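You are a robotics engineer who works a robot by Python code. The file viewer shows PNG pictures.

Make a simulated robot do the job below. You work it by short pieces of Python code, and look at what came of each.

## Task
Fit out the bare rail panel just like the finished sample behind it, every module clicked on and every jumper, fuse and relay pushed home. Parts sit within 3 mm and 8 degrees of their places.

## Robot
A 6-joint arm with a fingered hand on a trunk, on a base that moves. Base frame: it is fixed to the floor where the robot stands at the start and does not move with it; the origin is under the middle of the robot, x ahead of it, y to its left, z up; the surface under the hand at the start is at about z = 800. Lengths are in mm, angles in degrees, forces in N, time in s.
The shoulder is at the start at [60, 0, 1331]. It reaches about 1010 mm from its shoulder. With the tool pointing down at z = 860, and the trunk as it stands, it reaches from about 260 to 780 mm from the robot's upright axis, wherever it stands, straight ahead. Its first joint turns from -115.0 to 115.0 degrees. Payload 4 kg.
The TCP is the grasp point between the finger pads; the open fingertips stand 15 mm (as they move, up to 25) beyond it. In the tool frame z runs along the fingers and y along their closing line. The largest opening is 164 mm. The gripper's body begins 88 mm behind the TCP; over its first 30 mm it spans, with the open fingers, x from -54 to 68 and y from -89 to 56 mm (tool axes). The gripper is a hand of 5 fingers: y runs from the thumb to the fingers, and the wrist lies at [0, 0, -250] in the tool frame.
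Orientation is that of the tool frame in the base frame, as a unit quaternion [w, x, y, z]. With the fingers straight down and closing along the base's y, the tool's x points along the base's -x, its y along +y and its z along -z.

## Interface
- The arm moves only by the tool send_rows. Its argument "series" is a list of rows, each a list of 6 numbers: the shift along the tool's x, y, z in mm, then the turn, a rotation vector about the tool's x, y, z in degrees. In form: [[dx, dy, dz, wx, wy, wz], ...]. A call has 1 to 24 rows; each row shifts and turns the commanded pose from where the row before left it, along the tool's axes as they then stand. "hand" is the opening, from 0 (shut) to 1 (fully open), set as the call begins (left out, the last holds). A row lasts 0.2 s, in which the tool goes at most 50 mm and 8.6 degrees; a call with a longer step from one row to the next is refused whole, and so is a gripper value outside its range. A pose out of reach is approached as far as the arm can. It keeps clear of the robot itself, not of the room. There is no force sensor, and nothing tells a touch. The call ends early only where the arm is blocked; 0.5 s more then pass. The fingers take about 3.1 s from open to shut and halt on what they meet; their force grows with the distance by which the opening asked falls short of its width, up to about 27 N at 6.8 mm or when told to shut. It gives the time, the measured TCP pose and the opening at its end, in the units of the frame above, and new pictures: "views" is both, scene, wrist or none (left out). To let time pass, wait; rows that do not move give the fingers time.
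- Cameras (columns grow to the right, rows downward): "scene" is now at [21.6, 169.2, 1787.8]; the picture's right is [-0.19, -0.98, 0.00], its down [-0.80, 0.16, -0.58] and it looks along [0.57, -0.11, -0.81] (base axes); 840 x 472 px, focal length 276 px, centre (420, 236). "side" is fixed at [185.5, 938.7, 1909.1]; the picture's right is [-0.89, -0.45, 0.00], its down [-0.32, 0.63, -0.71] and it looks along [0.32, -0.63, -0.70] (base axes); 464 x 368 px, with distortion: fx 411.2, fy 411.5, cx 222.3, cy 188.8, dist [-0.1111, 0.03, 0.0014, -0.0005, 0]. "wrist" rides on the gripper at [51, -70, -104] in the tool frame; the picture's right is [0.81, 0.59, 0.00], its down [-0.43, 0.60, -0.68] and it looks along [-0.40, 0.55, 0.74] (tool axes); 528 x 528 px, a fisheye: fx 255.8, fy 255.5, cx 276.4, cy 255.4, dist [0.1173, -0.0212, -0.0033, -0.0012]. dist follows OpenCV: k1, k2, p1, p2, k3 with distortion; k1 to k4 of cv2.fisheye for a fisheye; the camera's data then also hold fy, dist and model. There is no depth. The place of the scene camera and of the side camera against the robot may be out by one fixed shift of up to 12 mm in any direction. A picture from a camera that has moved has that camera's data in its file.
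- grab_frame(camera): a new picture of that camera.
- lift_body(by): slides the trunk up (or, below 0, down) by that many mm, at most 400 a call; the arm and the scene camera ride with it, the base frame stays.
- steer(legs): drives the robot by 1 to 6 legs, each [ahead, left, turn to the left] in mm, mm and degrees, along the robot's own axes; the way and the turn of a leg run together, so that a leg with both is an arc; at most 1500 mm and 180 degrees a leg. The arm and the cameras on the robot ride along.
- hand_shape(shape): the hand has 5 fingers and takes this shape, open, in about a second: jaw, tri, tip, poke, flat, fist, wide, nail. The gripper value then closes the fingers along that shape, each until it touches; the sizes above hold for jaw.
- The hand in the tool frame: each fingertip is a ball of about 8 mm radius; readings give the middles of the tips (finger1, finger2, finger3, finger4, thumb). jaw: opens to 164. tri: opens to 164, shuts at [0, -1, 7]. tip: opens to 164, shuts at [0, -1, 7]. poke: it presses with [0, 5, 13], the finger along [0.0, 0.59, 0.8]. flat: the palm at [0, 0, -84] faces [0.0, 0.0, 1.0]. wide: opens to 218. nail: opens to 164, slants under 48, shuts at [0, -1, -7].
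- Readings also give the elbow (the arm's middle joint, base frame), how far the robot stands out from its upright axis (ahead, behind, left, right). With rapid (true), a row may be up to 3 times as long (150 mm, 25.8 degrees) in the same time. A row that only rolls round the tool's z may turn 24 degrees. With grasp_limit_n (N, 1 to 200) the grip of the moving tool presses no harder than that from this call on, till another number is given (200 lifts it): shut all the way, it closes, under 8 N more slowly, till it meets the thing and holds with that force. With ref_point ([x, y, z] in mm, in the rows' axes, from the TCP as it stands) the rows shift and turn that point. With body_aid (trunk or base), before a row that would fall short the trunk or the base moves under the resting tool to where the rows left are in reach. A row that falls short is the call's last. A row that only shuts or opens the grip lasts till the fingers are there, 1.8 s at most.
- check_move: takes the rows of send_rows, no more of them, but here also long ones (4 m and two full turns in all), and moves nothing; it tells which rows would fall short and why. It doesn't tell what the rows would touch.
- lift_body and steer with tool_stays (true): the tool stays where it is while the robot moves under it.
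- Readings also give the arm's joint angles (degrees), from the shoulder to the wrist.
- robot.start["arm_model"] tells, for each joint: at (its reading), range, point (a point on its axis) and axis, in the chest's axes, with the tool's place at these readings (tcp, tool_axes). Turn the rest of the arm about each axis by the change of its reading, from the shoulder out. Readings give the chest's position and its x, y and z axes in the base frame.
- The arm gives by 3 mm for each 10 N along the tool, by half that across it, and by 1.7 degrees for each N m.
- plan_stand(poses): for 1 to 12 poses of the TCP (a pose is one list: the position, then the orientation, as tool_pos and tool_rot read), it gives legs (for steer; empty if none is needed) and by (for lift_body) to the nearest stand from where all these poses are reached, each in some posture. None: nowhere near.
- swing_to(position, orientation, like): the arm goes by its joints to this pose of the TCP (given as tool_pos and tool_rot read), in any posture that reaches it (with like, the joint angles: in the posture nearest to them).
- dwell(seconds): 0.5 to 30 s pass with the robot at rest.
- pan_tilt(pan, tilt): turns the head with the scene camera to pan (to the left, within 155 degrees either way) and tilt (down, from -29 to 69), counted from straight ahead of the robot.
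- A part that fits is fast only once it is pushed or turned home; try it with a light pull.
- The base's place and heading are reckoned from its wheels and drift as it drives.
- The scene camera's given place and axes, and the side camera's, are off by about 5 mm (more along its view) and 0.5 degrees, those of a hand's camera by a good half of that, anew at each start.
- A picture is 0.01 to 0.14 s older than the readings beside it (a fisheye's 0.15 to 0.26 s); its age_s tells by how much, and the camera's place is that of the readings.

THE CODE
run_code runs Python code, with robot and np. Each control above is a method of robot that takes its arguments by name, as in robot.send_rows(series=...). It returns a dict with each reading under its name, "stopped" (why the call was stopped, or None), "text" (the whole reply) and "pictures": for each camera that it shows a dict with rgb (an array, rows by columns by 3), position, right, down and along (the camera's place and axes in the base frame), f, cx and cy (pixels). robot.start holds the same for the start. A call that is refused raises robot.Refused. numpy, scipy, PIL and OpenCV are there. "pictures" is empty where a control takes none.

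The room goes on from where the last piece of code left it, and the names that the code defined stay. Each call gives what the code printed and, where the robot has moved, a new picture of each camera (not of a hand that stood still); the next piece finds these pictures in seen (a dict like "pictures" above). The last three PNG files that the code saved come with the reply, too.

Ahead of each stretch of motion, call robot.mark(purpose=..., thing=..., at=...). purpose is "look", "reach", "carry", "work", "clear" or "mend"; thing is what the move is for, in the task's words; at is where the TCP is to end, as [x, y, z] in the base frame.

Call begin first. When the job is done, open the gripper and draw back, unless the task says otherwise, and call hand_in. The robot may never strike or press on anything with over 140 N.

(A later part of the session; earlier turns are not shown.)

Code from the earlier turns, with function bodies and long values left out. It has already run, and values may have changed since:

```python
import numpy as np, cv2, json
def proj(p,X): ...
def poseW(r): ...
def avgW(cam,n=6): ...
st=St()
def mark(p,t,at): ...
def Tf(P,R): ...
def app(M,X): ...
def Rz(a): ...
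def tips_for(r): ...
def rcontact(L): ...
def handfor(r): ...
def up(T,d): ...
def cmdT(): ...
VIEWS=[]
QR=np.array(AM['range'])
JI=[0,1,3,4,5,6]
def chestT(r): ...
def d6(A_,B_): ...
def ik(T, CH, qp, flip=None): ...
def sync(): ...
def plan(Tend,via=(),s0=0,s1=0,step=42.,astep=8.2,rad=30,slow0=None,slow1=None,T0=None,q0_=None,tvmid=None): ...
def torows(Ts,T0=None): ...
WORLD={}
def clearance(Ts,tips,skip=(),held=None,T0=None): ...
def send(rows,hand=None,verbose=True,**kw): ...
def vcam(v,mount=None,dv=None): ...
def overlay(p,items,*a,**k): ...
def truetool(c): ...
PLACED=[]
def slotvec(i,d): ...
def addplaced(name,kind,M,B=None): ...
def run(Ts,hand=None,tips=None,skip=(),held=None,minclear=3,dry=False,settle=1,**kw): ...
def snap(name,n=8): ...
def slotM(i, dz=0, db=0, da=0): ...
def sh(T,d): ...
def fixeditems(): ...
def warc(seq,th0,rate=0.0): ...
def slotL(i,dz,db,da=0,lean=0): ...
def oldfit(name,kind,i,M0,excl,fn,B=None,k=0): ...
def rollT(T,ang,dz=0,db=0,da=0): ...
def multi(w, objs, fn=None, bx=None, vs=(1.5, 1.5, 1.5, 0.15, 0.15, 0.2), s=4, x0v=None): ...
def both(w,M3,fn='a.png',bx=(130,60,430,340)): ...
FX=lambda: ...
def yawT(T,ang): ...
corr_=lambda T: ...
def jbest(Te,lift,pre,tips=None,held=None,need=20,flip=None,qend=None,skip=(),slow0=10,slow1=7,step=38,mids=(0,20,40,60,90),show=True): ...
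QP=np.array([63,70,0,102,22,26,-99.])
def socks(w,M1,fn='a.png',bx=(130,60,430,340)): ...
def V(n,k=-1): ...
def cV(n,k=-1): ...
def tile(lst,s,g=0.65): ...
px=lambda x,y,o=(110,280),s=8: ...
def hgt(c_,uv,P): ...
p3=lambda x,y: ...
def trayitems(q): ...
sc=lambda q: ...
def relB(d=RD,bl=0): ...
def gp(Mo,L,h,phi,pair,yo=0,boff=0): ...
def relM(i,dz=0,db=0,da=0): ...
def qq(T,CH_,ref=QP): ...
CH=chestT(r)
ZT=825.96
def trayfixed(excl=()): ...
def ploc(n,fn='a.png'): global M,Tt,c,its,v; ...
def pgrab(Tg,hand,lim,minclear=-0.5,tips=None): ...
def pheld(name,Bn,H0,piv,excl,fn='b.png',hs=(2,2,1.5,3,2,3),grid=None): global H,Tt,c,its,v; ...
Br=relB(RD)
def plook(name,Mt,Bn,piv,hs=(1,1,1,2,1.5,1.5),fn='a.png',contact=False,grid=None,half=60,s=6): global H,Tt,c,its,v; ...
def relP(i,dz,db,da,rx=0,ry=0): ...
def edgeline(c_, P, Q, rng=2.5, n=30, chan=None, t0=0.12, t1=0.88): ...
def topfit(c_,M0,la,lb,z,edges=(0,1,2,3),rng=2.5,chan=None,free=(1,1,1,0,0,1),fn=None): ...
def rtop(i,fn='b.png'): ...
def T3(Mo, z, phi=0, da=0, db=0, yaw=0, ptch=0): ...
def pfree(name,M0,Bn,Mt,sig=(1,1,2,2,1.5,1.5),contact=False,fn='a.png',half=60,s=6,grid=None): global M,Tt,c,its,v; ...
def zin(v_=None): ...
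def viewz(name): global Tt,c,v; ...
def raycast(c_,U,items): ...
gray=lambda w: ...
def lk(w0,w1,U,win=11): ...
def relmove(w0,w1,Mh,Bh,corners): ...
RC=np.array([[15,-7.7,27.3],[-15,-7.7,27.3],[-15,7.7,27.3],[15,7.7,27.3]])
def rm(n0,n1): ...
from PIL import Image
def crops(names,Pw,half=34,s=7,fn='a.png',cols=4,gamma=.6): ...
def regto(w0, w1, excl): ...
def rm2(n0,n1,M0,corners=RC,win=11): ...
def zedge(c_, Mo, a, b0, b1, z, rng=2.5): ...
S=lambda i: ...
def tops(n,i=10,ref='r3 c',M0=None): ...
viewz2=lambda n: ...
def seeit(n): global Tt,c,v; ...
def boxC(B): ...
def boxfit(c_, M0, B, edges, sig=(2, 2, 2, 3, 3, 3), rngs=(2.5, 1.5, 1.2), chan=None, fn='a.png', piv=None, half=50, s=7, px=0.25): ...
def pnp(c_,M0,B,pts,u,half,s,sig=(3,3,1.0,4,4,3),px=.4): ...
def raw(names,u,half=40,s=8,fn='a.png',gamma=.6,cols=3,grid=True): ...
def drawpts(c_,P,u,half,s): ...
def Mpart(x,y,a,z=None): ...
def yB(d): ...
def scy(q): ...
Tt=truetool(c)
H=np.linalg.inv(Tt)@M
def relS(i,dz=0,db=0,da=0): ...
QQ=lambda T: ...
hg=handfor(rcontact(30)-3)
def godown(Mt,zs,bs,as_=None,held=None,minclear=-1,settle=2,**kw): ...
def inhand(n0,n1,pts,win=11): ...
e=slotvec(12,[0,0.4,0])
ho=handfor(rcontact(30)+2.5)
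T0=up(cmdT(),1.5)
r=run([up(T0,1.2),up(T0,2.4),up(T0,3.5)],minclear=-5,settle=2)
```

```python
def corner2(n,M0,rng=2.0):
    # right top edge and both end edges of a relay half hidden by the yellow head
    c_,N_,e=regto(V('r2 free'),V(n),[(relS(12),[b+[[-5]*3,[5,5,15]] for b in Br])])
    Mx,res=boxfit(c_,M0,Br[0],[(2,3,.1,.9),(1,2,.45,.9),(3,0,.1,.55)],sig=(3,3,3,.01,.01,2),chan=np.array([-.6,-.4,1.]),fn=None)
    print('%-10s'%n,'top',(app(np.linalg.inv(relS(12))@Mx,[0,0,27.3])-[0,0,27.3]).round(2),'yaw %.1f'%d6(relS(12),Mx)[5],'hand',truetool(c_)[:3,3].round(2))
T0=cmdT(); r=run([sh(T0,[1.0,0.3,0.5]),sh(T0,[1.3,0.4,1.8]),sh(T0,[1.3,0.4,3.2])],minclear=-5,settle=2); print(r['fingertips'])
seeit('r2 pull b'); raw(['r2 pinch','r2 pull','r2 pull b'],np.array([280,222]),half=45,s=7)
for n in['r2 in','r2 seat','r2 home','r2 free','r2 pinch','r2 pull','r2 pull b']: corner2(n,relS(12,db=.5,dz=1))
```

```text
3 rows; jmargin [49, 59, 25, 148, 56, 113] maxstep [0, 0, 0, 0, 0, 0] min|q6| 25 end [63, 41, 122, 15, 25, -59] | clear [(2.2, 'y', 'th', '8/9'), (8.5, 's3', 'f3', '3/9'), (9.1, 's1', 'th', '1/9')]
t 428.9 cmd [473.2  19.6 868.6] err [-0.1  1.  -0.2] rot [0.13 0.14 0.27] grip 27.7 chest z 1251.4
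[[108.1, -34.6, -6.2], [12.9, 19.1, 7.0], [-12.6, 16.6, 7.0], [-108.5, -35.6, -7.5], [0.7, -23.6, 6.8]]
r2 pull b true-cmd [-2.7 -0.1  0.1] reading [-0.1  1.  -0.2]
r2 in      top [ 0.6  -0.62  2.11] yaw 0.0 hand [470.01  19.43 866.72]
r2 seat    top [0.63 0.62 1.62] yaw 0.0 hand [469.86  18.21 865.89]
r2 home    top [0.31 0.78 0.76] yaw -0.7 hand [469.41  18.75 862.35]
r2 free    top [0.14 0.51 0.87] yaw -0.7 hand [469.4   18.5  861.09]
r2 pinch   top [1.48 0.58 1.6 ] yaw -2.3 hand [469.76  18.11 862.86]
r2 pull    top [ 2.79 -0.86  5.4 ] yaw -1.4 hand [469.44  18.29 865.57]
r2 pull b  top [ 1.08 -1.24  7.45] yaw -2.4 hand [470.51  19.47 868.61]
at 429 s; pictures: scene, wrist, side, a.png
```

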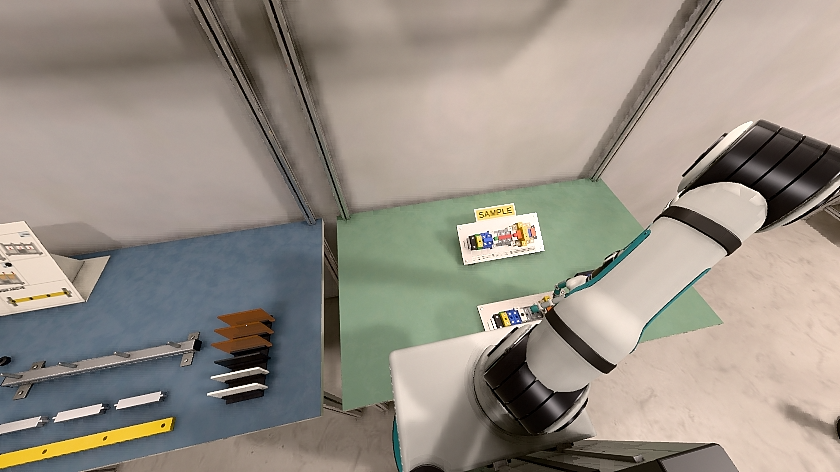

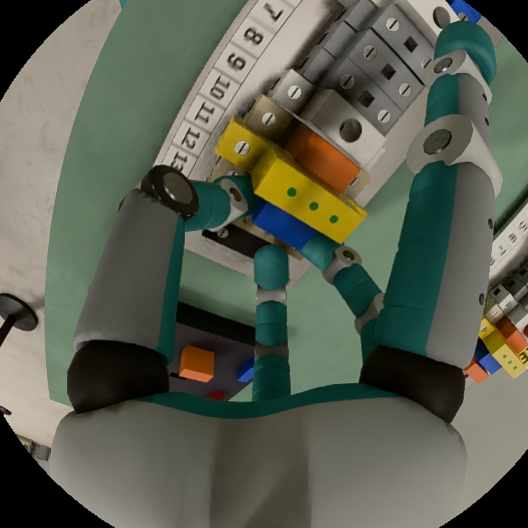

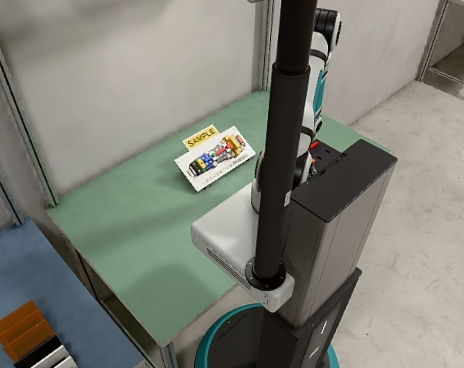

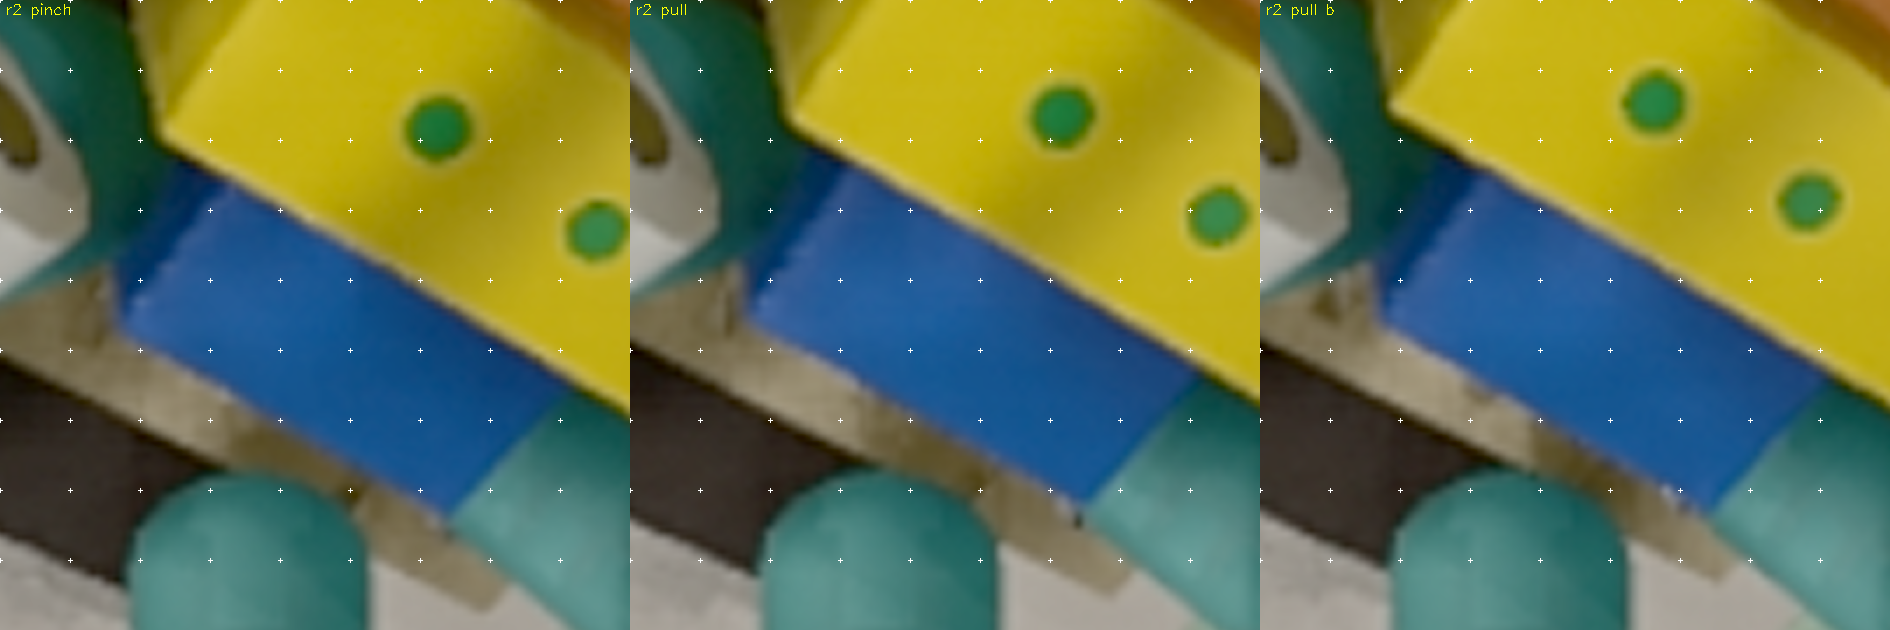

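```python
PL0=list(PLACED); order=[w['name'] for w in VIEWS]
def hist(n,names):
    global PLACED
    w=V(n); k=order.index(n); PLACED=[p for p in PL0 if p[0] not in('y','r3','s1','s2','s3') or p[0] in names or (p[0]=='y' and k>order.index('y pulled')) or (p[0]=='r3' and k>order.index('r3 in'))]
    if k<order.index('k2 over'): PLACED=[p for p in PLACED if p[0]!='k2']
    try:
        best=None
        for z0 in(1,4):
            q,Ms_,c_=multi(w,[(m,(WORLD[m][0]@Tf([0,0,z0 if m==names[0] else 1],np.eye(3)),WORLD[m][1]),(1,1,3,1.5,2,1)) for m in names],x0v=w.get('dv',np.zeros(6)))
            if best is None or q['_mad']<best[0]: best=(q['_mad'],Ms_)
        print('   ',n,{m:d6(slotM({'s2':10,'s1':12,'s3':13}[m]),Mq).round(1).tolist() for m,Mq in zip(names,best[1])})
    finally: PLACED=PL0
import io,contextlib
def quiet(f,*a,**k):
    b=io.StringIO()
    with contextlib.redirect_stdout(b): r=f(*a,**k)
    print(''.join(l+'\n' for l in b.getvalue().splitlines() if not l.startswith('fit n=')),end=''); return r
for n,nm in [('s2 standing',['s2']),('k2 over',['s2']),('s3 over',['s2']),('s3 standing',['s3','s2']),('s3 standing 2',['s3','s2']),('s2 again',['s2','s3']),('s2 after',['s2','s3']),('s1 over',['s3','s2']),('s1 standing',['s1','s3','s2']),('s1 after',['s1','s3','s2']),('r3 clear 2',['s1','s3','s2']),('y over',['s2'])]:
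    quiet(hist,n,nm)
```

```text
s2 standing {'s2': [-0.2, 0.1, 2.1, 0.9, 0.2, -0.1]}
    k2 over {'s2': [-0.5, -0.5, -0.3, -0.1, -0.1, -0.3]}
    s3 over {'s2': [-0.9, -0.5, -1.4, -0.2, -0.0, -0.4]}
    s3 standing {'s3': [-1.3, 1.4, 0.6, 0.7, 1.0, 0.9], 's2': [-0.5, -0.3, -0.9, 0.0, -0.2, -0.5]}
    s3 standing 2 {'s3': [0.5, 1.1, 3.2, -1.4, -1.5, -0.4], 's2': [-0.4, 0.3, 0.6, -0.4, 0.2, 0.0]}
    s2 again {'s2': [-0.3, 0.7, -0.8, -0.6, -3.2, 1.2], 's3': [-1.0, 1.5, -2.1, -0.5, 0.4, 0.3]}
    s2 after {'s2': [-0.5, 0.5, -1.2, -0.1, 0.6, 0.4], 's3': [-0.9, 1.8, -1.7, 0.5, 0.8, 0.5]}
    s1 over {'s3': [-0.7, 1.0, -1.0, 0.5, 0.5, 0.5], 's2': [-0.8, -0.1, -1.5, 0.1, 0.1, -0.2]}
    s1 standing {'s1': [1.2, 0.8, 0.5, -0.2, -1.8, -0.2], 's3': [-1.2, 1.1, -1.9, 0.2, 0.5, 0.0], 's2': [-0.4, 0.1, -0.8, 0.2, 0.1, -0.0]}
    s1 after {'s1': [0.0, -0.3, -0.8, -0.8, 0.2, 0.2], 's3': [-0.3, 1.3, -0.7, 0.8, 0.1, -0.1], 's2': [-0.4, 0.2, -1.2, 0.2, -0.4, -0.1]}
    r3 clear 2 {'s1': [0.0, 0.4, -1.4, -0.6, -0.2, -0.0], 's3': [-0.4, 0.9, -0.1, 0.6, 0.9, 0.4], 's2': [-1.1, 0.3, -2.3, -0.5, 1.4, 1.0]}
    y over {'s2': [-0.5, 0.1, -1.5, -0.5, 0.5, -0.1]}
at 429 s; pictures: none, as the robot has not moved
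```

```python
T0=cmdT(); mark('work','blue relay',st.P+[0,0,-10])
r=send(torows([sh(T0,[0,-.3,3]),sh(T0,[0,-.8,10]),sh(T0,[0,-1.2,20]),sh(T0,[0,-1.2,24]),sh(T0,[0,-.8,16]),sh(T0,[0,-.6,9]),sh(T0,[0,-.6,7.5])])+[[0]*6]*2,hand=hg,grasp_limit_n=4); print(r['fingertips'])
seeit('r2 low 2'); corner2('r2 low 2',relS(12,db=.5,dz=14)); corner2('r2 low',relS(12,db=.5,dz=14))
raw(['r2 low','r2 pull b','r2 low 2'],np.array([280,222]),half=45,s=7)
```

```text
t 431.2 cmd [473.2  19.  876.1] err [-1.   0.1  0.3] rot [0.13 0.14 0.27] grip 27.3 chest z 1251.4
[[104.0, -34.8, -3.8], [13.8, 18.6, 6.9], [-10.6, 15.5, 4.7], [-103.0, -32.3, -2.4], [0.7, -23.6, 6.8]]
r2 low 2 true-cmd [-2.4 -0.7  0.8] reading [-1.   0.1  0.3]
r2 low 2   top [ 0.79 -0.22 15.8 ] yaw -1.6 hand [470.72  18.32 877.09]
r2 low     top [ 1.13  0.18 15.12] yaw -0.3 hand [469.53  18.37 879.44]
at 431 s; pictures: scene, wrist, side, a.png
```

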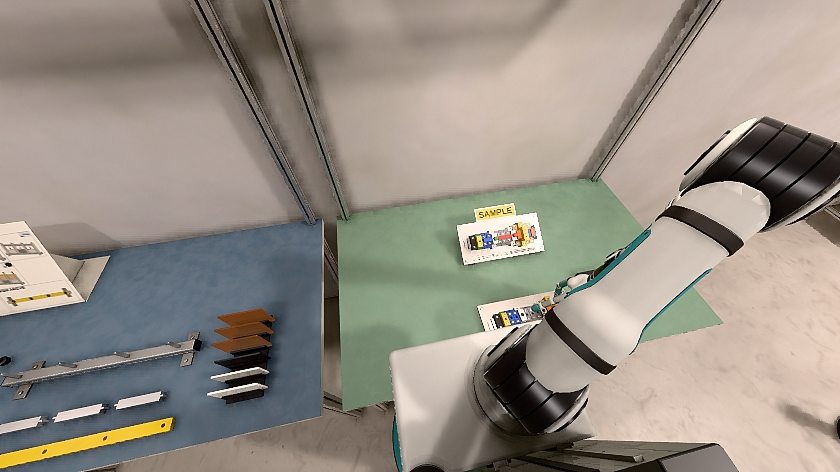

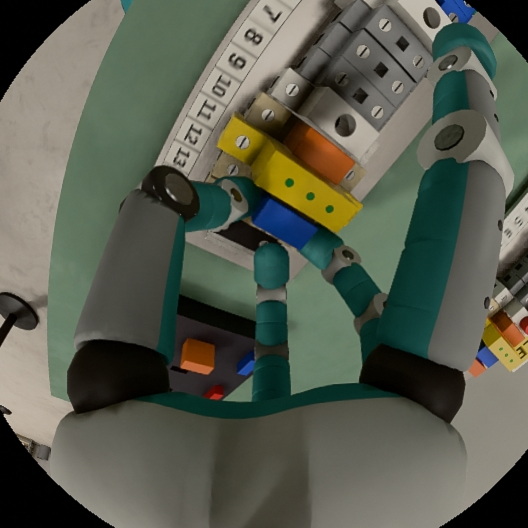

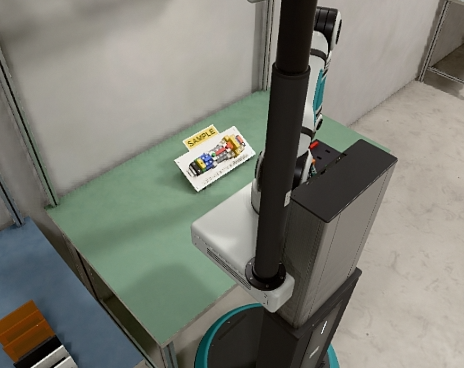

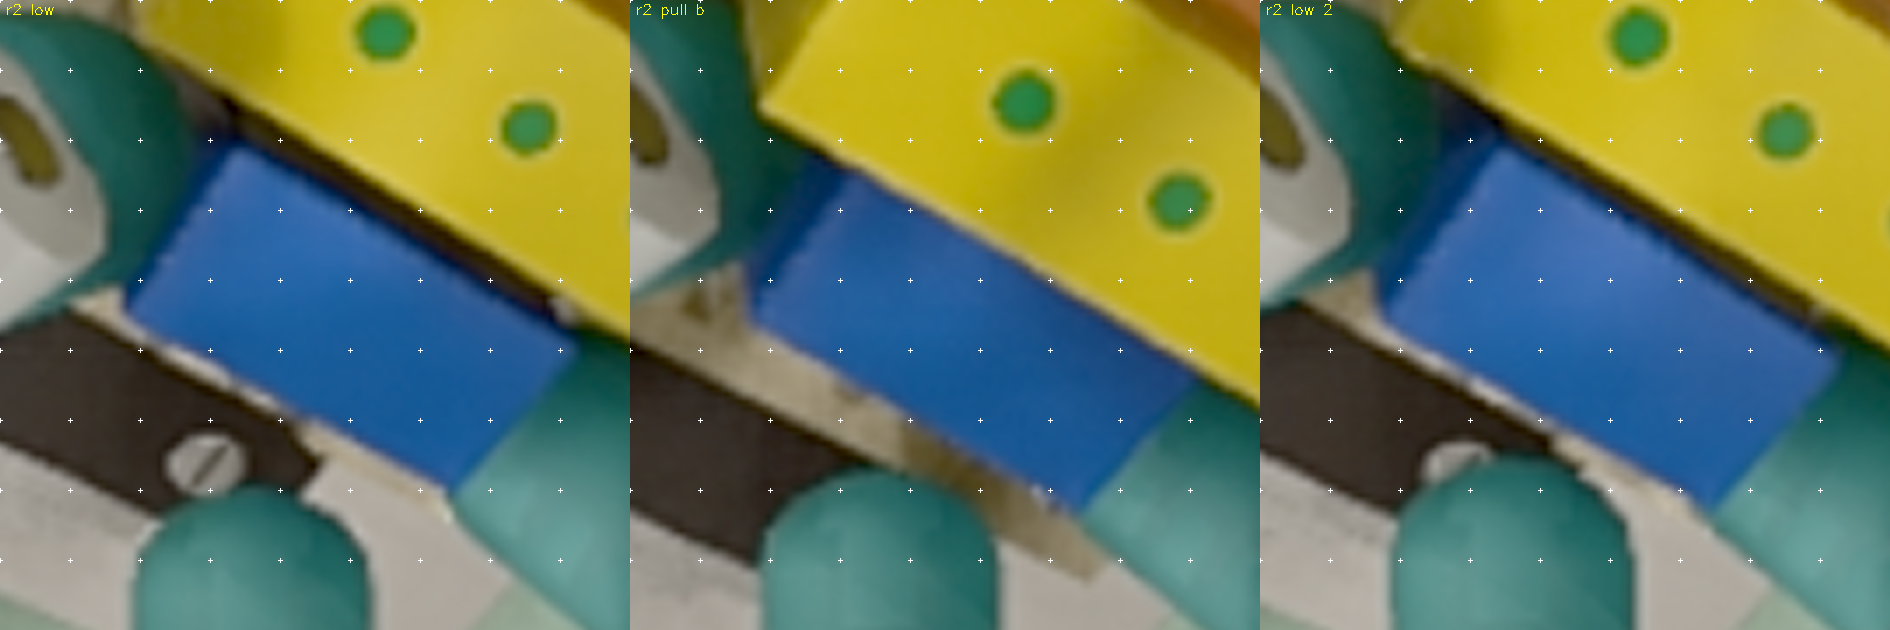

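```python
T0=cmdT(); e=slotvec(12,[0,0.2,0])
r=run([sh(T0,e+[0,0,z]) for z in(-2,-5,-8,-11,-14)],minclear=-3,settle=2); print(r['fingertips'])
seeit('r2 seat 2'); corner2('r2 seat 2',relS(12,db=.5,dz=1)); raw(['r2 low 2','r2 seat 2'],np.array([280,222]),half=45,s=7)
```

```text
5 rows; jmargin [49, 58, 25, 148, 56, 113] maxstep [0, 0, 0, 0, 0, 0] min|q6| 24 end [63, 42, 122, 16, 24, -59] | clear [(2.9, 'y', 'th', '1/15'), (5.6, 's1', 'th', '15/15'), (7.8, 's3', 'th', '15/15')]
t 432.9 cmd [473.2  18.8 862.1] err [-0.1 -0.7 -0.3] rot [0.13 0.14 0.27] grip 27.4 chest z 1251.4
[[107.3, -34.7, -6.5], [13.8, 18.6, 6.9], [-11.7, 16.2, 6.4], [-107.8, -33.8, -5.3], [0.7, -23.6, 6.8]]
r2 seat 2 true-cmd [-2.5 -0.9  0.2] reading [-0.1 -0.7 -0.3]
r2 seat 2  top [0.31 0.7  0.59] yaw -1.0 hand [470.74  17.92 862.34]
at 433 s; pictures: scene, wrist, side, a.png
```

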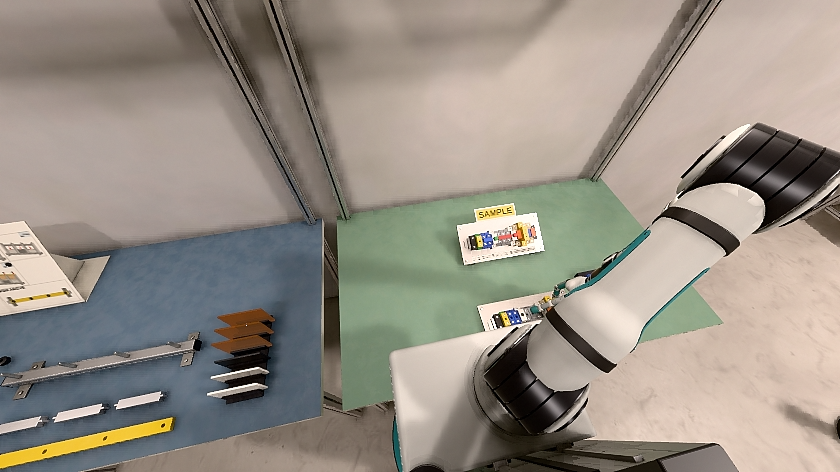

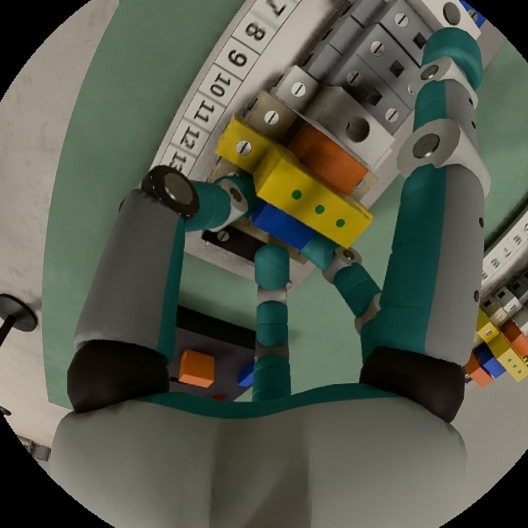

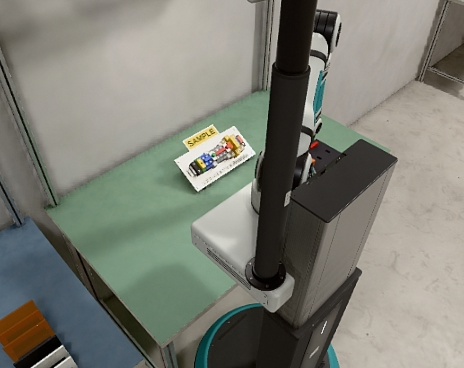

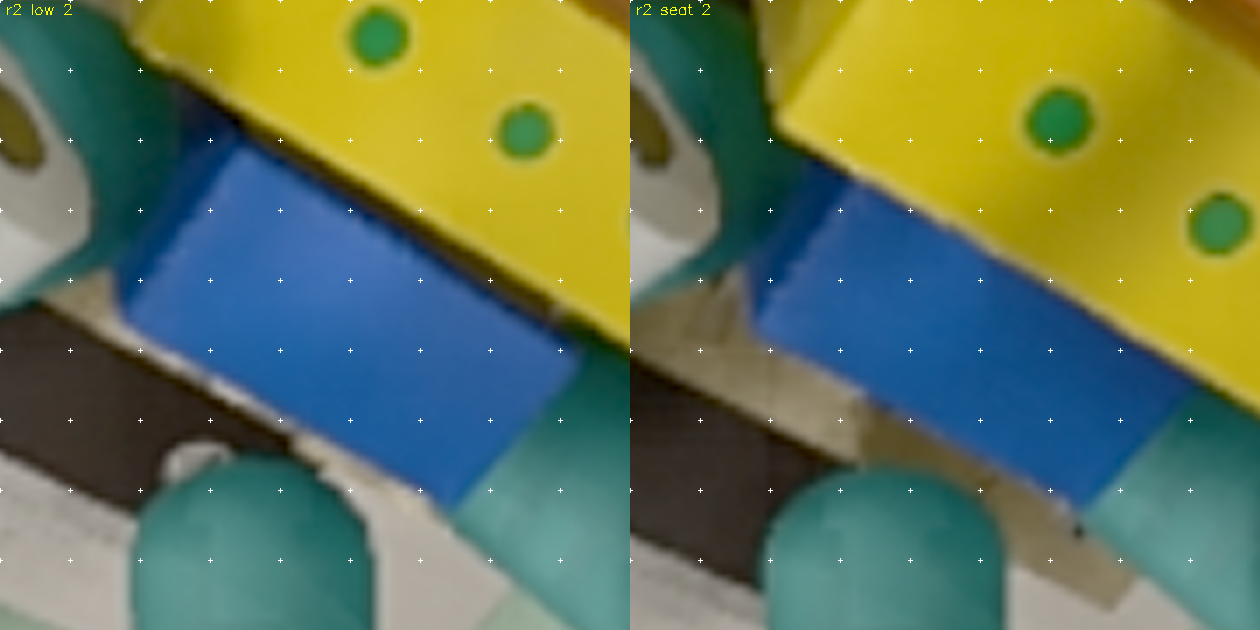

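```python
T0=cmdT(); r=run([T0,T0,up(T0,-2.5),up(T0,-5)],hand=hg,grasp_limit_n=14,minclear=-5,settle=1); print(r['fingertips'])
mark('clear','blue relay',st.P+[0,0,35]); T0=cmdT(); ho=handfor(rcontact(30)+3)
r=send(torows([up(T0,2)]),hand=ho,verbose=False); r=send([[0]*6],hand=ho,verbose=False); print(r['fingertips'])
seeit('r2 free 2'); corner2('r2 free 2',relS(12,db=.5,dz=1)); addplaced('r2','relay',relS(12,db=.6),Br)
print(WORLD['fr'],WORLD['fg'])
for nm,Mo in(('fr',WORLD['fr'][0]),('fg',WORLD['fg'][0])):
  for yw in(-18,0,18):
    for ph in(0,4):
        Tg=T3(Tf(Mo[:3,3],Rz(180)),10.2,phi=ph,yaw=yw); print(nm,yw,ph,QQ(Tg),clearance([Tg],tips_for(20),skip=(nm,))[:3])
for i in(9,5):
  for yw in(-18,0,18):
    for ph in(0,4):
        Tg=T3(slotM(i),65,phi=ph,yaw=yw); print(i,yw,ph,QQ(Tg),clearance([Tg],tips_for(15.2))[:2])
```

```text
4 rows; jmargin [49, 60, 25, 148, 57, 112] maxstep [0, 0, 0, 0, 0, 0] min|q6| 24 end [63, 43, 121, 16, 24, -60] | clear [(0.6, 's1', 'th', '12/12'), (2.1, 's3', 'f3', '12/12'), (3.0, 'y', 'th', '11/12')]
t 434.0 cmd [473.2  18.8 857.1] err [0.3 0.9 1.8] rot [0.13 0.31 0.18] grip 27.1 chest z 1251.5
[[108.8, -36.8, -6.1], [13.8, 18.6, 6.9], [-11.7, 16.2, 6.4], [-109.7, -36.5, -8.1], [0.7, -23.6, 6.8]]
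[[107.1, -34.7, -6.2], [17.2, 22.7, 6.1], [-16.5, 22.2, 6.4], [-109.8, -35.4, -8.3], [0.2, -29.2, 6.0]]
r2 free 2 true-cmd [-2.5 -1.3  0.1] reading [ 0.  -0.  -0.9]
r2 free 2  top [0.36 0.43 0.94] yaw -0.9 hand [470.64  17.46 859.28]
(array([[-1.0000000e+00, -1.2246468e-16,  0.0000000e+00,  4.4100000e+02],
       [ 1.2246468e-16, -1.0000000e+00,  0.0000000e+00, -2.4200000e+02],
       [ 0.0000000e+00,  0.0000000e+00,  1.0000000e+00,  8.2590000e+02],
       [ 0.0000000e+00,  0.0000000e+00,  0.0000000e+00,  1.0000000e+00]]), [array([[-7.5, -7.5,  0. ],
       [ 7.5,  7.5, 12.5]])]) (array([[-1.0000000e+00, -1.2246468e-16,  0.0000000e+00,  4.4130000e+02],
       [ 1.2246468e-16, -1.0000000e+00,  0.0000000e+00, -1.8200000e+02],
       [ 0.0000000e+00,  0.0000000e+00,  1.0000000e+00,  8.2590000e+02],
       [ 0.0000000e+00,  0.0000000e+00,  0.0000000e+00,  1.0000000e+00]]), [array([[-7.5, -7.5,  0. ],
       [ 7.5,  7.5, 12.5]])])
fr -18 0 [74, 62, 79, 0, 39, -56] [(2.1, 'tray', 'f2', '1/1'), (27.7, 'table', 'f2', '1/1'), (39.5, 'fg', 'f2', '1/1')]
fr -18 4 [75, 64, 75, 1, 45, -58] [(1.0, 'tray', 'f3', '1/1'), (26.5, 'table', 'f3', '1/1'), (39.7, 'fg', 'f2', '1/1')]
fr 0 0 [74, 62, 79, 0, 39, -74] [(2.1, 'tray', 'f2', '1/1'), (27.7, 'table', 'f2', '1/1'), (31.5, 'fg', 'f2', '1/1')]
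fr 0 4 [75, 64, 75, 1, 45, -76] [(1.3, 'tray', 'f3', '1/1'), (26.9, 'table', 'f3', '1/1'), (32.3, 'fg', 'f2', '1/1')]
fr 18 0 [74, 62, 79, 0, 39, -92] [(2.1, 'tray', 'f2', '1/1'), (23.1, 'fg', 'f2', '1/1'), (27.7, 'table', 'f2', '1/1')]
fr 18 4 [75, 64, 75, 1, 45, -94] [(1.7, 'tray', 'f3', '1/1'), (24.7, 'fg', 'f2', '1/1'), (27.2, 'table', 'f3', '1/1')]
fg -18 0 [73, 56, 93, 0, 31, -55] [(2.1, 'tray', 'f2', '1/1'), (5.2, 'r1', 'f2', '1/1'), (23.3, 'fr', 'f3', '1/1')]
fg -18 4 [73, 57, 89, 2, 37, -57] [(1.0, 'tray', 'f3', '1/1'), (6.9, 'r1', 'f2', '1/1'), (21.7, 'fr', 'f3', '1/1')]
fg 0 0 [73, 56, 93, 0, 31, -73] [(2.1, 'tray', 'f2', '1/1'), (5.4, 'r1', 'f2', '1/1'), (27.7, 'table', 'f2', '1/1')]
fg 0 4 [73, 57, 89, 2, 37, -75] [(1.3, 'tray', 'f3', '1/1'), (6.4, 'r1', 'f2', '1/1'), (26.9, 'table', 'f3', '1/1')]
fg 18 0 [73, 56, 93, 0, 31, -91] [(2.1, 'tray', 'f2', '1/1'), (13.1, 'r1', 'f2', '1/1'), (27.7, 'table', 'f2', '1/1')]
fg 18 4 [73, 57, 89, 2, 37, -93] [(1.7, 'tray', 'f3', '1/1'), (14.4, 'r1', 'f2', '1/1'), (27.2, 'table', 'f3', '1/1')]
9 -18 0 [53, 33, 137, 0, 9, -35] [(0.6, 'r3', 'f3', '1/1'), (0.9, 'y', 'f3', '1/1')]
9 -18 4 [55, 34, 135, 9, 14, -46] [(-0.5, 'y', 'f3', '1/1'), (-0.3, 'r3', 'f3', '1/1')]
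9 0 0 [53, 33, 137, 0, 9, -53] [(0.8, 'r3', 'f3', '1/1'), (4.0, 'w1', 'th', '1/1')]
9 0 4 [55, 34, 135, 9, 14, -64] [(0.2, 'r3', 'f3', '1/1'), (3.4, 'w1', 'f3', '1/1')]
9 18 0 [53, 33, 137, 0, 9, -71] [(2.6, 'r3', 'th', '1/1'), (4.0, 'w1', 'f3', '1/1')]
9 18 4 [55, 34, 135, 9, 14, -82] [(2.4, 'r3', 'f3', '1/1'), (3.7, 'w1', 'f3', '1/1')]
5 -18 0 [44, 31, 146, -1, 3, -25] [(4.0, 'w2', 'f2', '1/1'), (11.5, 'g2', 'f3', '1/1')]
5 -18 4 [47, 32, 144, 20, 8, -49] [(3.7, 'w2', 'f3', '1/1'), (10.6, 'g2', 'f3', '1/1')]
5 0 0 [44, 31, 146, -1, 3, -43] [(4.0, 'w2', 'th', '1/1'), (6.9, 'platform', 'cam', '1/1')]
5 0 4 [47, 32, 144, 20, 8, -67] [(3.4, 'w2', 'f3', '1/1'), (3.5, 'platform', 'cam', '1/1')]
5 18 0 [44, 31, 146, -1, 3, -61] [(4.0, 'w2', 'f3', '1/1'), (4.0, 'y', 'f4', '1/1')]
5 18 4 [47, 32, 144, 20, 8, -85] [(-3.8, 'y', 'f4', '1/1'), (3.0, 'platform', 'cam', '1/1')]
at 435 s; pictures: scene, wrist, side
```

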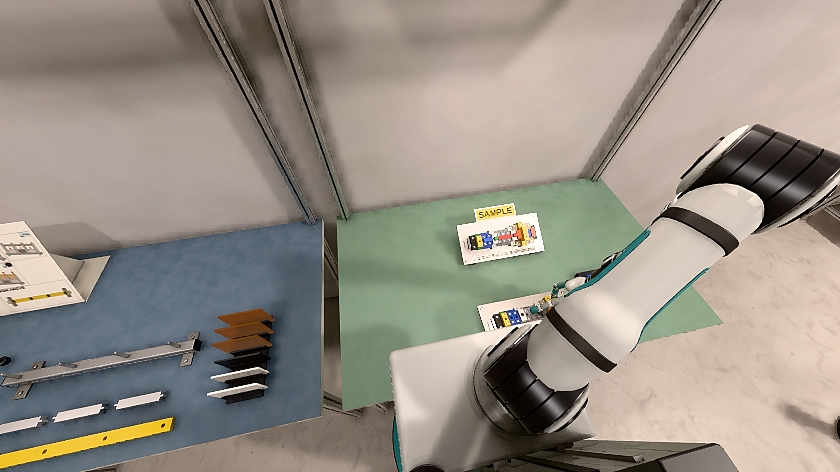

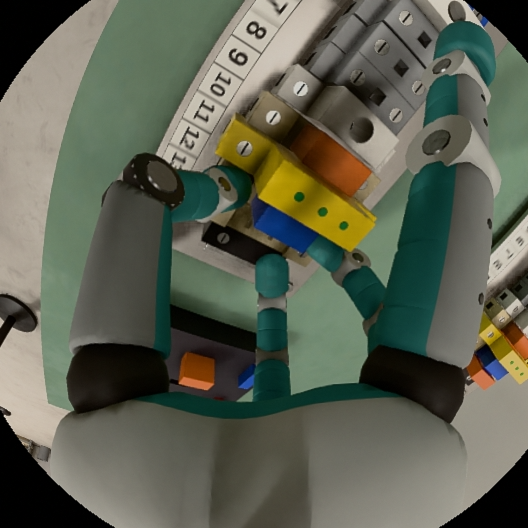

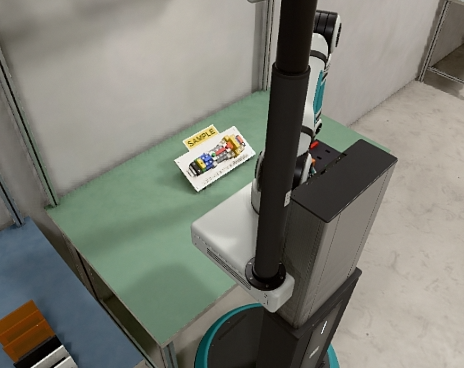

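```python
TT_={'j34':T3(slotM(3.5),55),'j34h':T3(slotM(3.5),110),'f5':T3(slotM(5),63),'f5h':T3(slotM(5),120),'j7':T3(slotM(7),55),'f9':T3(slotM(9),64,yaw=18),'r13':gp(relS(13),30,21,8,'A',0,0),'r10':T3(relS(10),37),
 'fr':T3(Tf([441,-242,826],Rz(180)),10),'r1':gp(WORLD['r1'][0],30,21,8,'A',0,0),'jr':T3(Tf([561,-252,826],Rz(180)),10),'jb':T3(Tf([561,-152,826],Rz(180)),10)}
for du,dv_,dz in[(0,0,0),(-110,0,0),(-130,-100,0),(-150,-150,0),(-170,-200,0),(-170,-260,0),(-200,-260,0),(-170,-200,60)]:
    C2=sh(CH,[du,dv_,dz]); o={}
    for k,T in TT_.items():
        q=ik(T,C2,QP); o[k]=None if q is None else (int(round(q[5])),int(np.minimum(q-QR[:,0],QR[:,1]-q)[JI].min()))
    print((du,dv_,dz),o)
```

```text
(0, 0, 0) {'j34': (-1, 0), 'j34h': (9, -4), 'f5': (3, 1), 'f5h': (12, -1), 'j7': (5, 5), 'f9': (9, 9), 'r13': (25, 27), 'r10': (11, 11), 'fr': (39, 37), 'r1': (43, 37), 'jr': (47, 34), 'jb': (34, 47)}
(-110, 0, 0) {'j34': (10, 13), 'j34h': (17, 10), 'f5': (13, 14), 'f5h': (20, 12), 'j7': (14, 18), 'f9': (17, 22), 'r13': (31, 38), 'r10': (19, 24), 'fr': (45, 36), 'r1': (50, 31), 'jr': (58, 22), 'jb': (42, 38)}
(-130, -100, 0) {'j34': (8, 10), 'j34h': (16, 7), 'f5': (10, 11), 'f5h': (18, 8), 'j7': (10, 13), 'f9': (13, 15), 'r13': (24, 27), 'r10': (14, 16), 'fr': (33, 47), 'r1': (40, 41), 'jr': (44, 36), 'jb': (34, 47)}
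(-150, -150, 0) {'j34': (10, 12), 'j34h': (17, 10), 'f5': (11, 12), 'f5h': (19, 10), 'j7': (11, 14), 'f9': (13, 15), 'r13': (22, 25), 'r10': (14, 16), 'fr': (29, 50), 'r1': (36, 44), 'jr': (41, 40), 'jb': (32, 49)}
(-170, -200, 0) {'j34': (12, 16), 'j34h': (19, 13), 'f5': (13, 15), 'f5h': (20, 13), 'j7': (12, 16), 'f9': (14, 16), 'r13': (21, 23), 'r10': (14, 17), 'fr': (26, 44), 'r1': (33, 46), 'jr': (38, 43), 'jb': (30, 51)}
(-170, -260, 0) {'j34': (13, 18), 'j34h': (20, 15), 'f5': (14, 16), 'f5h': (21, 14), 'j7': (12, 16), 'f9': (13, 15), 'r13': (17, 19), 'r10': (13, 15), 'fr': (21, 36), 'r1': (29, 38), 'jr': (33, 48), 'jb': (26, 44)}
(-200, -260, 0) {'j34': (17, 23), 'j34h': (23, 20), 'f5': (17, 21), 'f5h': (24, 19), 'j7': (15, 21), 'f9': (16, 20), 'r13': (20, 24), 'r10': (17, 20), 'fr': (23, 40), 'r1': (31, 43), 'jr': (36, 45), 'jb': (29, 50)}
(-170, -200, 60) {'j34': (6, 20), 'j34h': (12, 16), 'f5': (7, 19), 'f5h': (13, 15), 'j7': (6, 20), 'f9': (7, 20), 'r13': (16, 28), 'r10': (8, 21), 'fr': (22, 49), 'r1': (30, 50), 'jr': (35, 46), 'jb': (26, 54)}
at 435 s; pictures: none, as the robot has not moved
```

```python
T0=cmdT(); r=run([up(T0,10),up(T0,30),up(T0,52)],minclear=-1,settle=0)
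Tg=T3(Tf([441,-242,ZT],Rz(180)),10,yaw=18); mark('reach','red fuse',Tg[:3,3])
r=robot.steer(legs=[[-160,-170,0]]); st.r=r; print(r['text']); CH=chestT(r); print(CH.round(3)); print(sync().round(2), poseW(r)[0])
```

```text
3 rows; jmargin [49, 52, 23, 149, 52, 113] maxstep [0, 3, 1, 1, 2, 1] min|q6| 24 end [63, 34, 124, 13, 29, -56] | clear [(2.1, 'y', 'th', '1/9'), (3.4, 'r2', 'th', '1/9'), (4.3, 's3', 'f3', '1/9')]
t 436.6 cmd [473.2  18.8 911.1] err [ 0.1 -0.2 -1.7] rot [0.05 0.06 0.26] grip 38.7 chest z 1251.4
time: 438.9
tool_pos: [244.7, -244.5, 910.2]
tool_rot: [-0.044, 0.897, 0.434, 0.074]
grip_width: 38.7
shape: tip
fingertips: [[107.1, -34.7, -6.2], [17.6, 21.5, 7.0], [-16.5, 22.2, 6.4], [-111.4, -36.3, -9.2], [0.1, -28.2, 7.0]]
joint angles: [63.2, 34.9, 0.0, 123.8, 13.0, 29.5, -56.6]
elbow: [199.6, -98.1, 1517.4]
trunk travel left (down, up): [-781.0, 209.0]
robot x, y, heading: [115.3, 153.7, -20.2]
stands out: [325.0, 334.0, 308.0, 439.0]
chest position: [115.2, 154.1, 1253.7]
chest axes: [[0.9403, -0.3402, -0.0004], [0.3402, 0.9403, 0.0009], [0.0, -0.001, 1.0]]
head pan, tilt: [-11.2, 54.5]
[[ 1.00000e+00  7.00000e-03  0.00000e+00  5.71530e+01]
 [-7.00000e-03  1.00000e+00 -1.00000e-03  1.83716e+02]
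 [-0.00000e+00  1.00000e-03  1.00000e+00  1.25370e+03]
 [ 0.00000e+00  0.00000e+00  0.00000e+00  1.00000e+00]]
[[ 3.2000e-01  9.5000e-01  4.0000e-02  3.1265e+02]
 [ 9.3000e-01 -3.2000e-01  1.7000e-01 -1.4832e+02]
 [ 1.7000e-01 -2.0000e-02 -9.9000e-01  9.0964e+02]
 [ 0.0000e+00  0.0000e+00  0.0000e+00  1.0000e+00]] [ 312.28014995 -148.79330612  910.2       ]
at 439 s; pictures: scene, wrist, side
```

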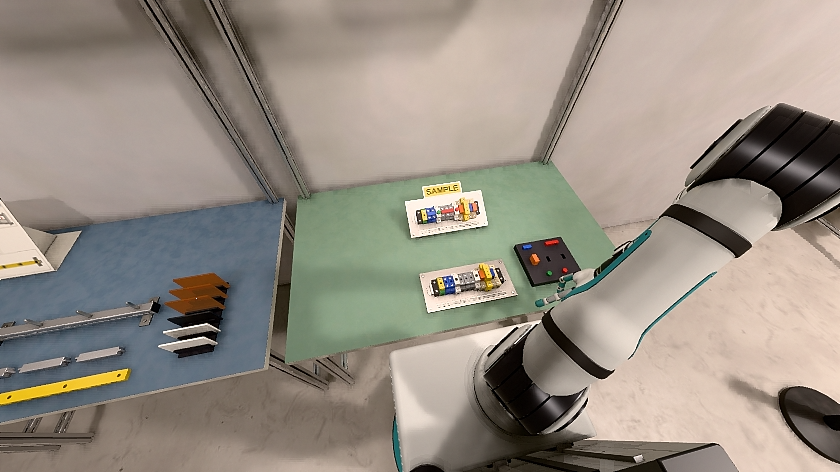

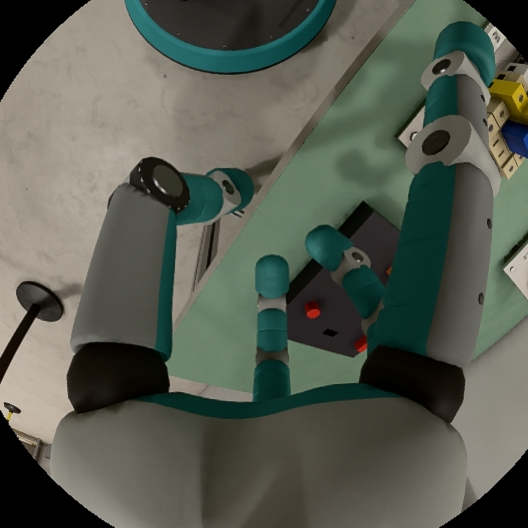

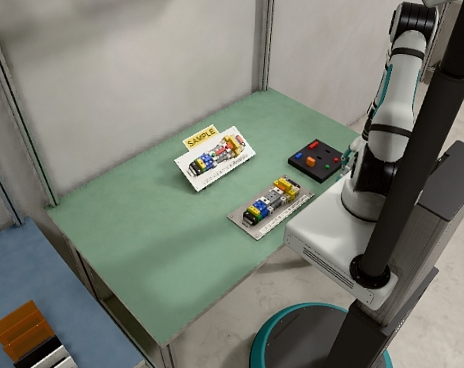

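```python
ps=avgW('scene',12); pd=avgW('side',12)
def zoom(c_,Pw,hx,hy,s,P=None):
    u=proj(c_,np.array([Pw],float))[0].round(); A=np.asarray(c_['rgb'],np.float32); B=cv2.warpAffine(A,np.array([[1/s,0,u[0]-hx],[0,1/s,u[1]-hy]]),(2*hx*s,2*hy*s),flags=cv2.INTER_CUBIC|cv2.WARP_INVERSE_MAP); a=np.clip(B,0,255).astype(np.uint8).copy()
    if P is not None:
        for p in ((proj(c_,P)-u+[hx,hy])*s).round().astype(int): cv2.circle(a,tuple(map(int,p)),1,(255,0,255),-1)
    return a
Image.fromarray(np.hstack([zoom(ps,[600,20,830],90,70,6),zoom(pd,[600,20,830],70,70,6)])).save('a.png')
v=snap('after drive'); c=vcam(v); overlay(c,trayfixed()+[WORLD['fr'],WORLD['fg']]+fixeditems(),'b.png',3,bx=(250,30,528,380),gamma=.7,both=False)
```

```text
at 439 s; pictures: a.png, b.png
```

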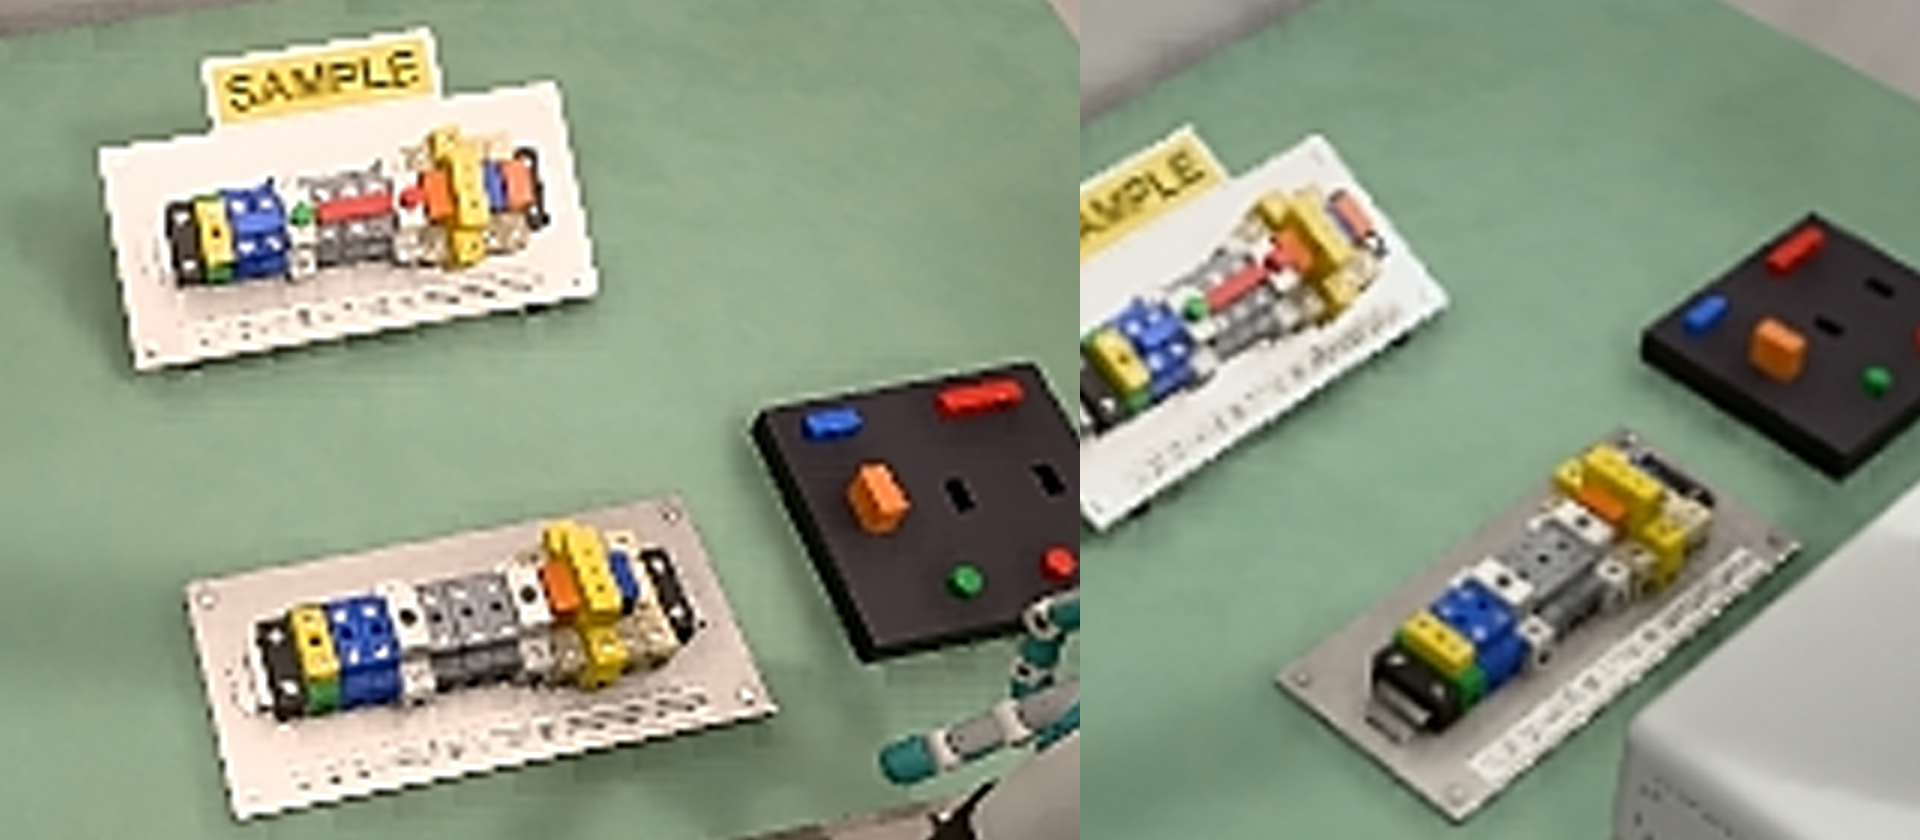

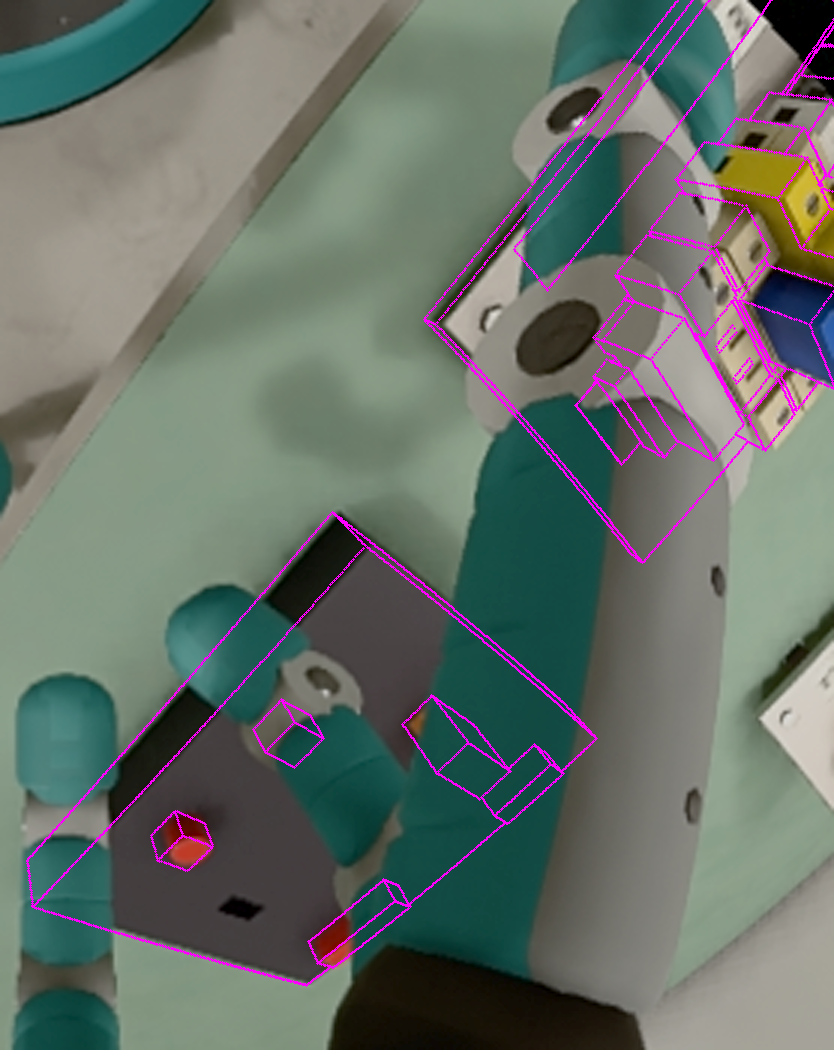

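```python
Mf=Tf([441,-242,ZT],Rz(180)); Tg=T3(Mf,10,yaw=18); Te=sh(up(Tg,24),[1,1,0])
Ts=plan(Te,via=[Te[:3,3]+[-25,18,28]],step=36,slow0=14,slow1=8)
r=run(Ts,hand=handfor(22),tips=tips_for(28),minclear=8,settle=2,grasp_limit_n=10); print(r['fingertips'])
ploc('fr'); st.dvl=v['dv']
```

```text
7 rows; jmargin [50, 55, 26, 152, 50, 102] maxstep [2, 3, 5, 3, 1, 3] min|q6| 29 end [52, 51, 99, 0, 30, -70] | clear [(20.2, 'fr', 'th', '21/21'), (26.0, 'tray', 'f2', '21/21'), (29.3, 'fg', 'f2', '21/21')]
t 440.9 cmd [ 442.  -241.   866.5] err [ 0.2  0.8 -1.5] rot [0.26 0.   0.04] grip 28.3 chest z 1251.9
[[108.8, -34.8, -8.5], [13.4, 17.1, 6.1], [-13.0, 17.4, 5.9], [-111.4, -36.3, -9.2], [0.3, -21.6, 6.9]]
fit n=181 median 0.13 px, inliers 0.93
dv [-2.17 -2.55 -0.87  0.03 -0.11  0.06] part [0. 0. 0. 0. 0. 0.] true-cmd [-1.6  -2.54  0.12]
tips in part [[67.4, -91.1, 49.2], [-11.5, -16.5, 34.6], [-20.0, 8.5, 34.8], [0.6, 118.7, 49.8], [21.2, 7.9, 33.8]]
at 441 s; pictures: scene, wrist, side, a.png
```

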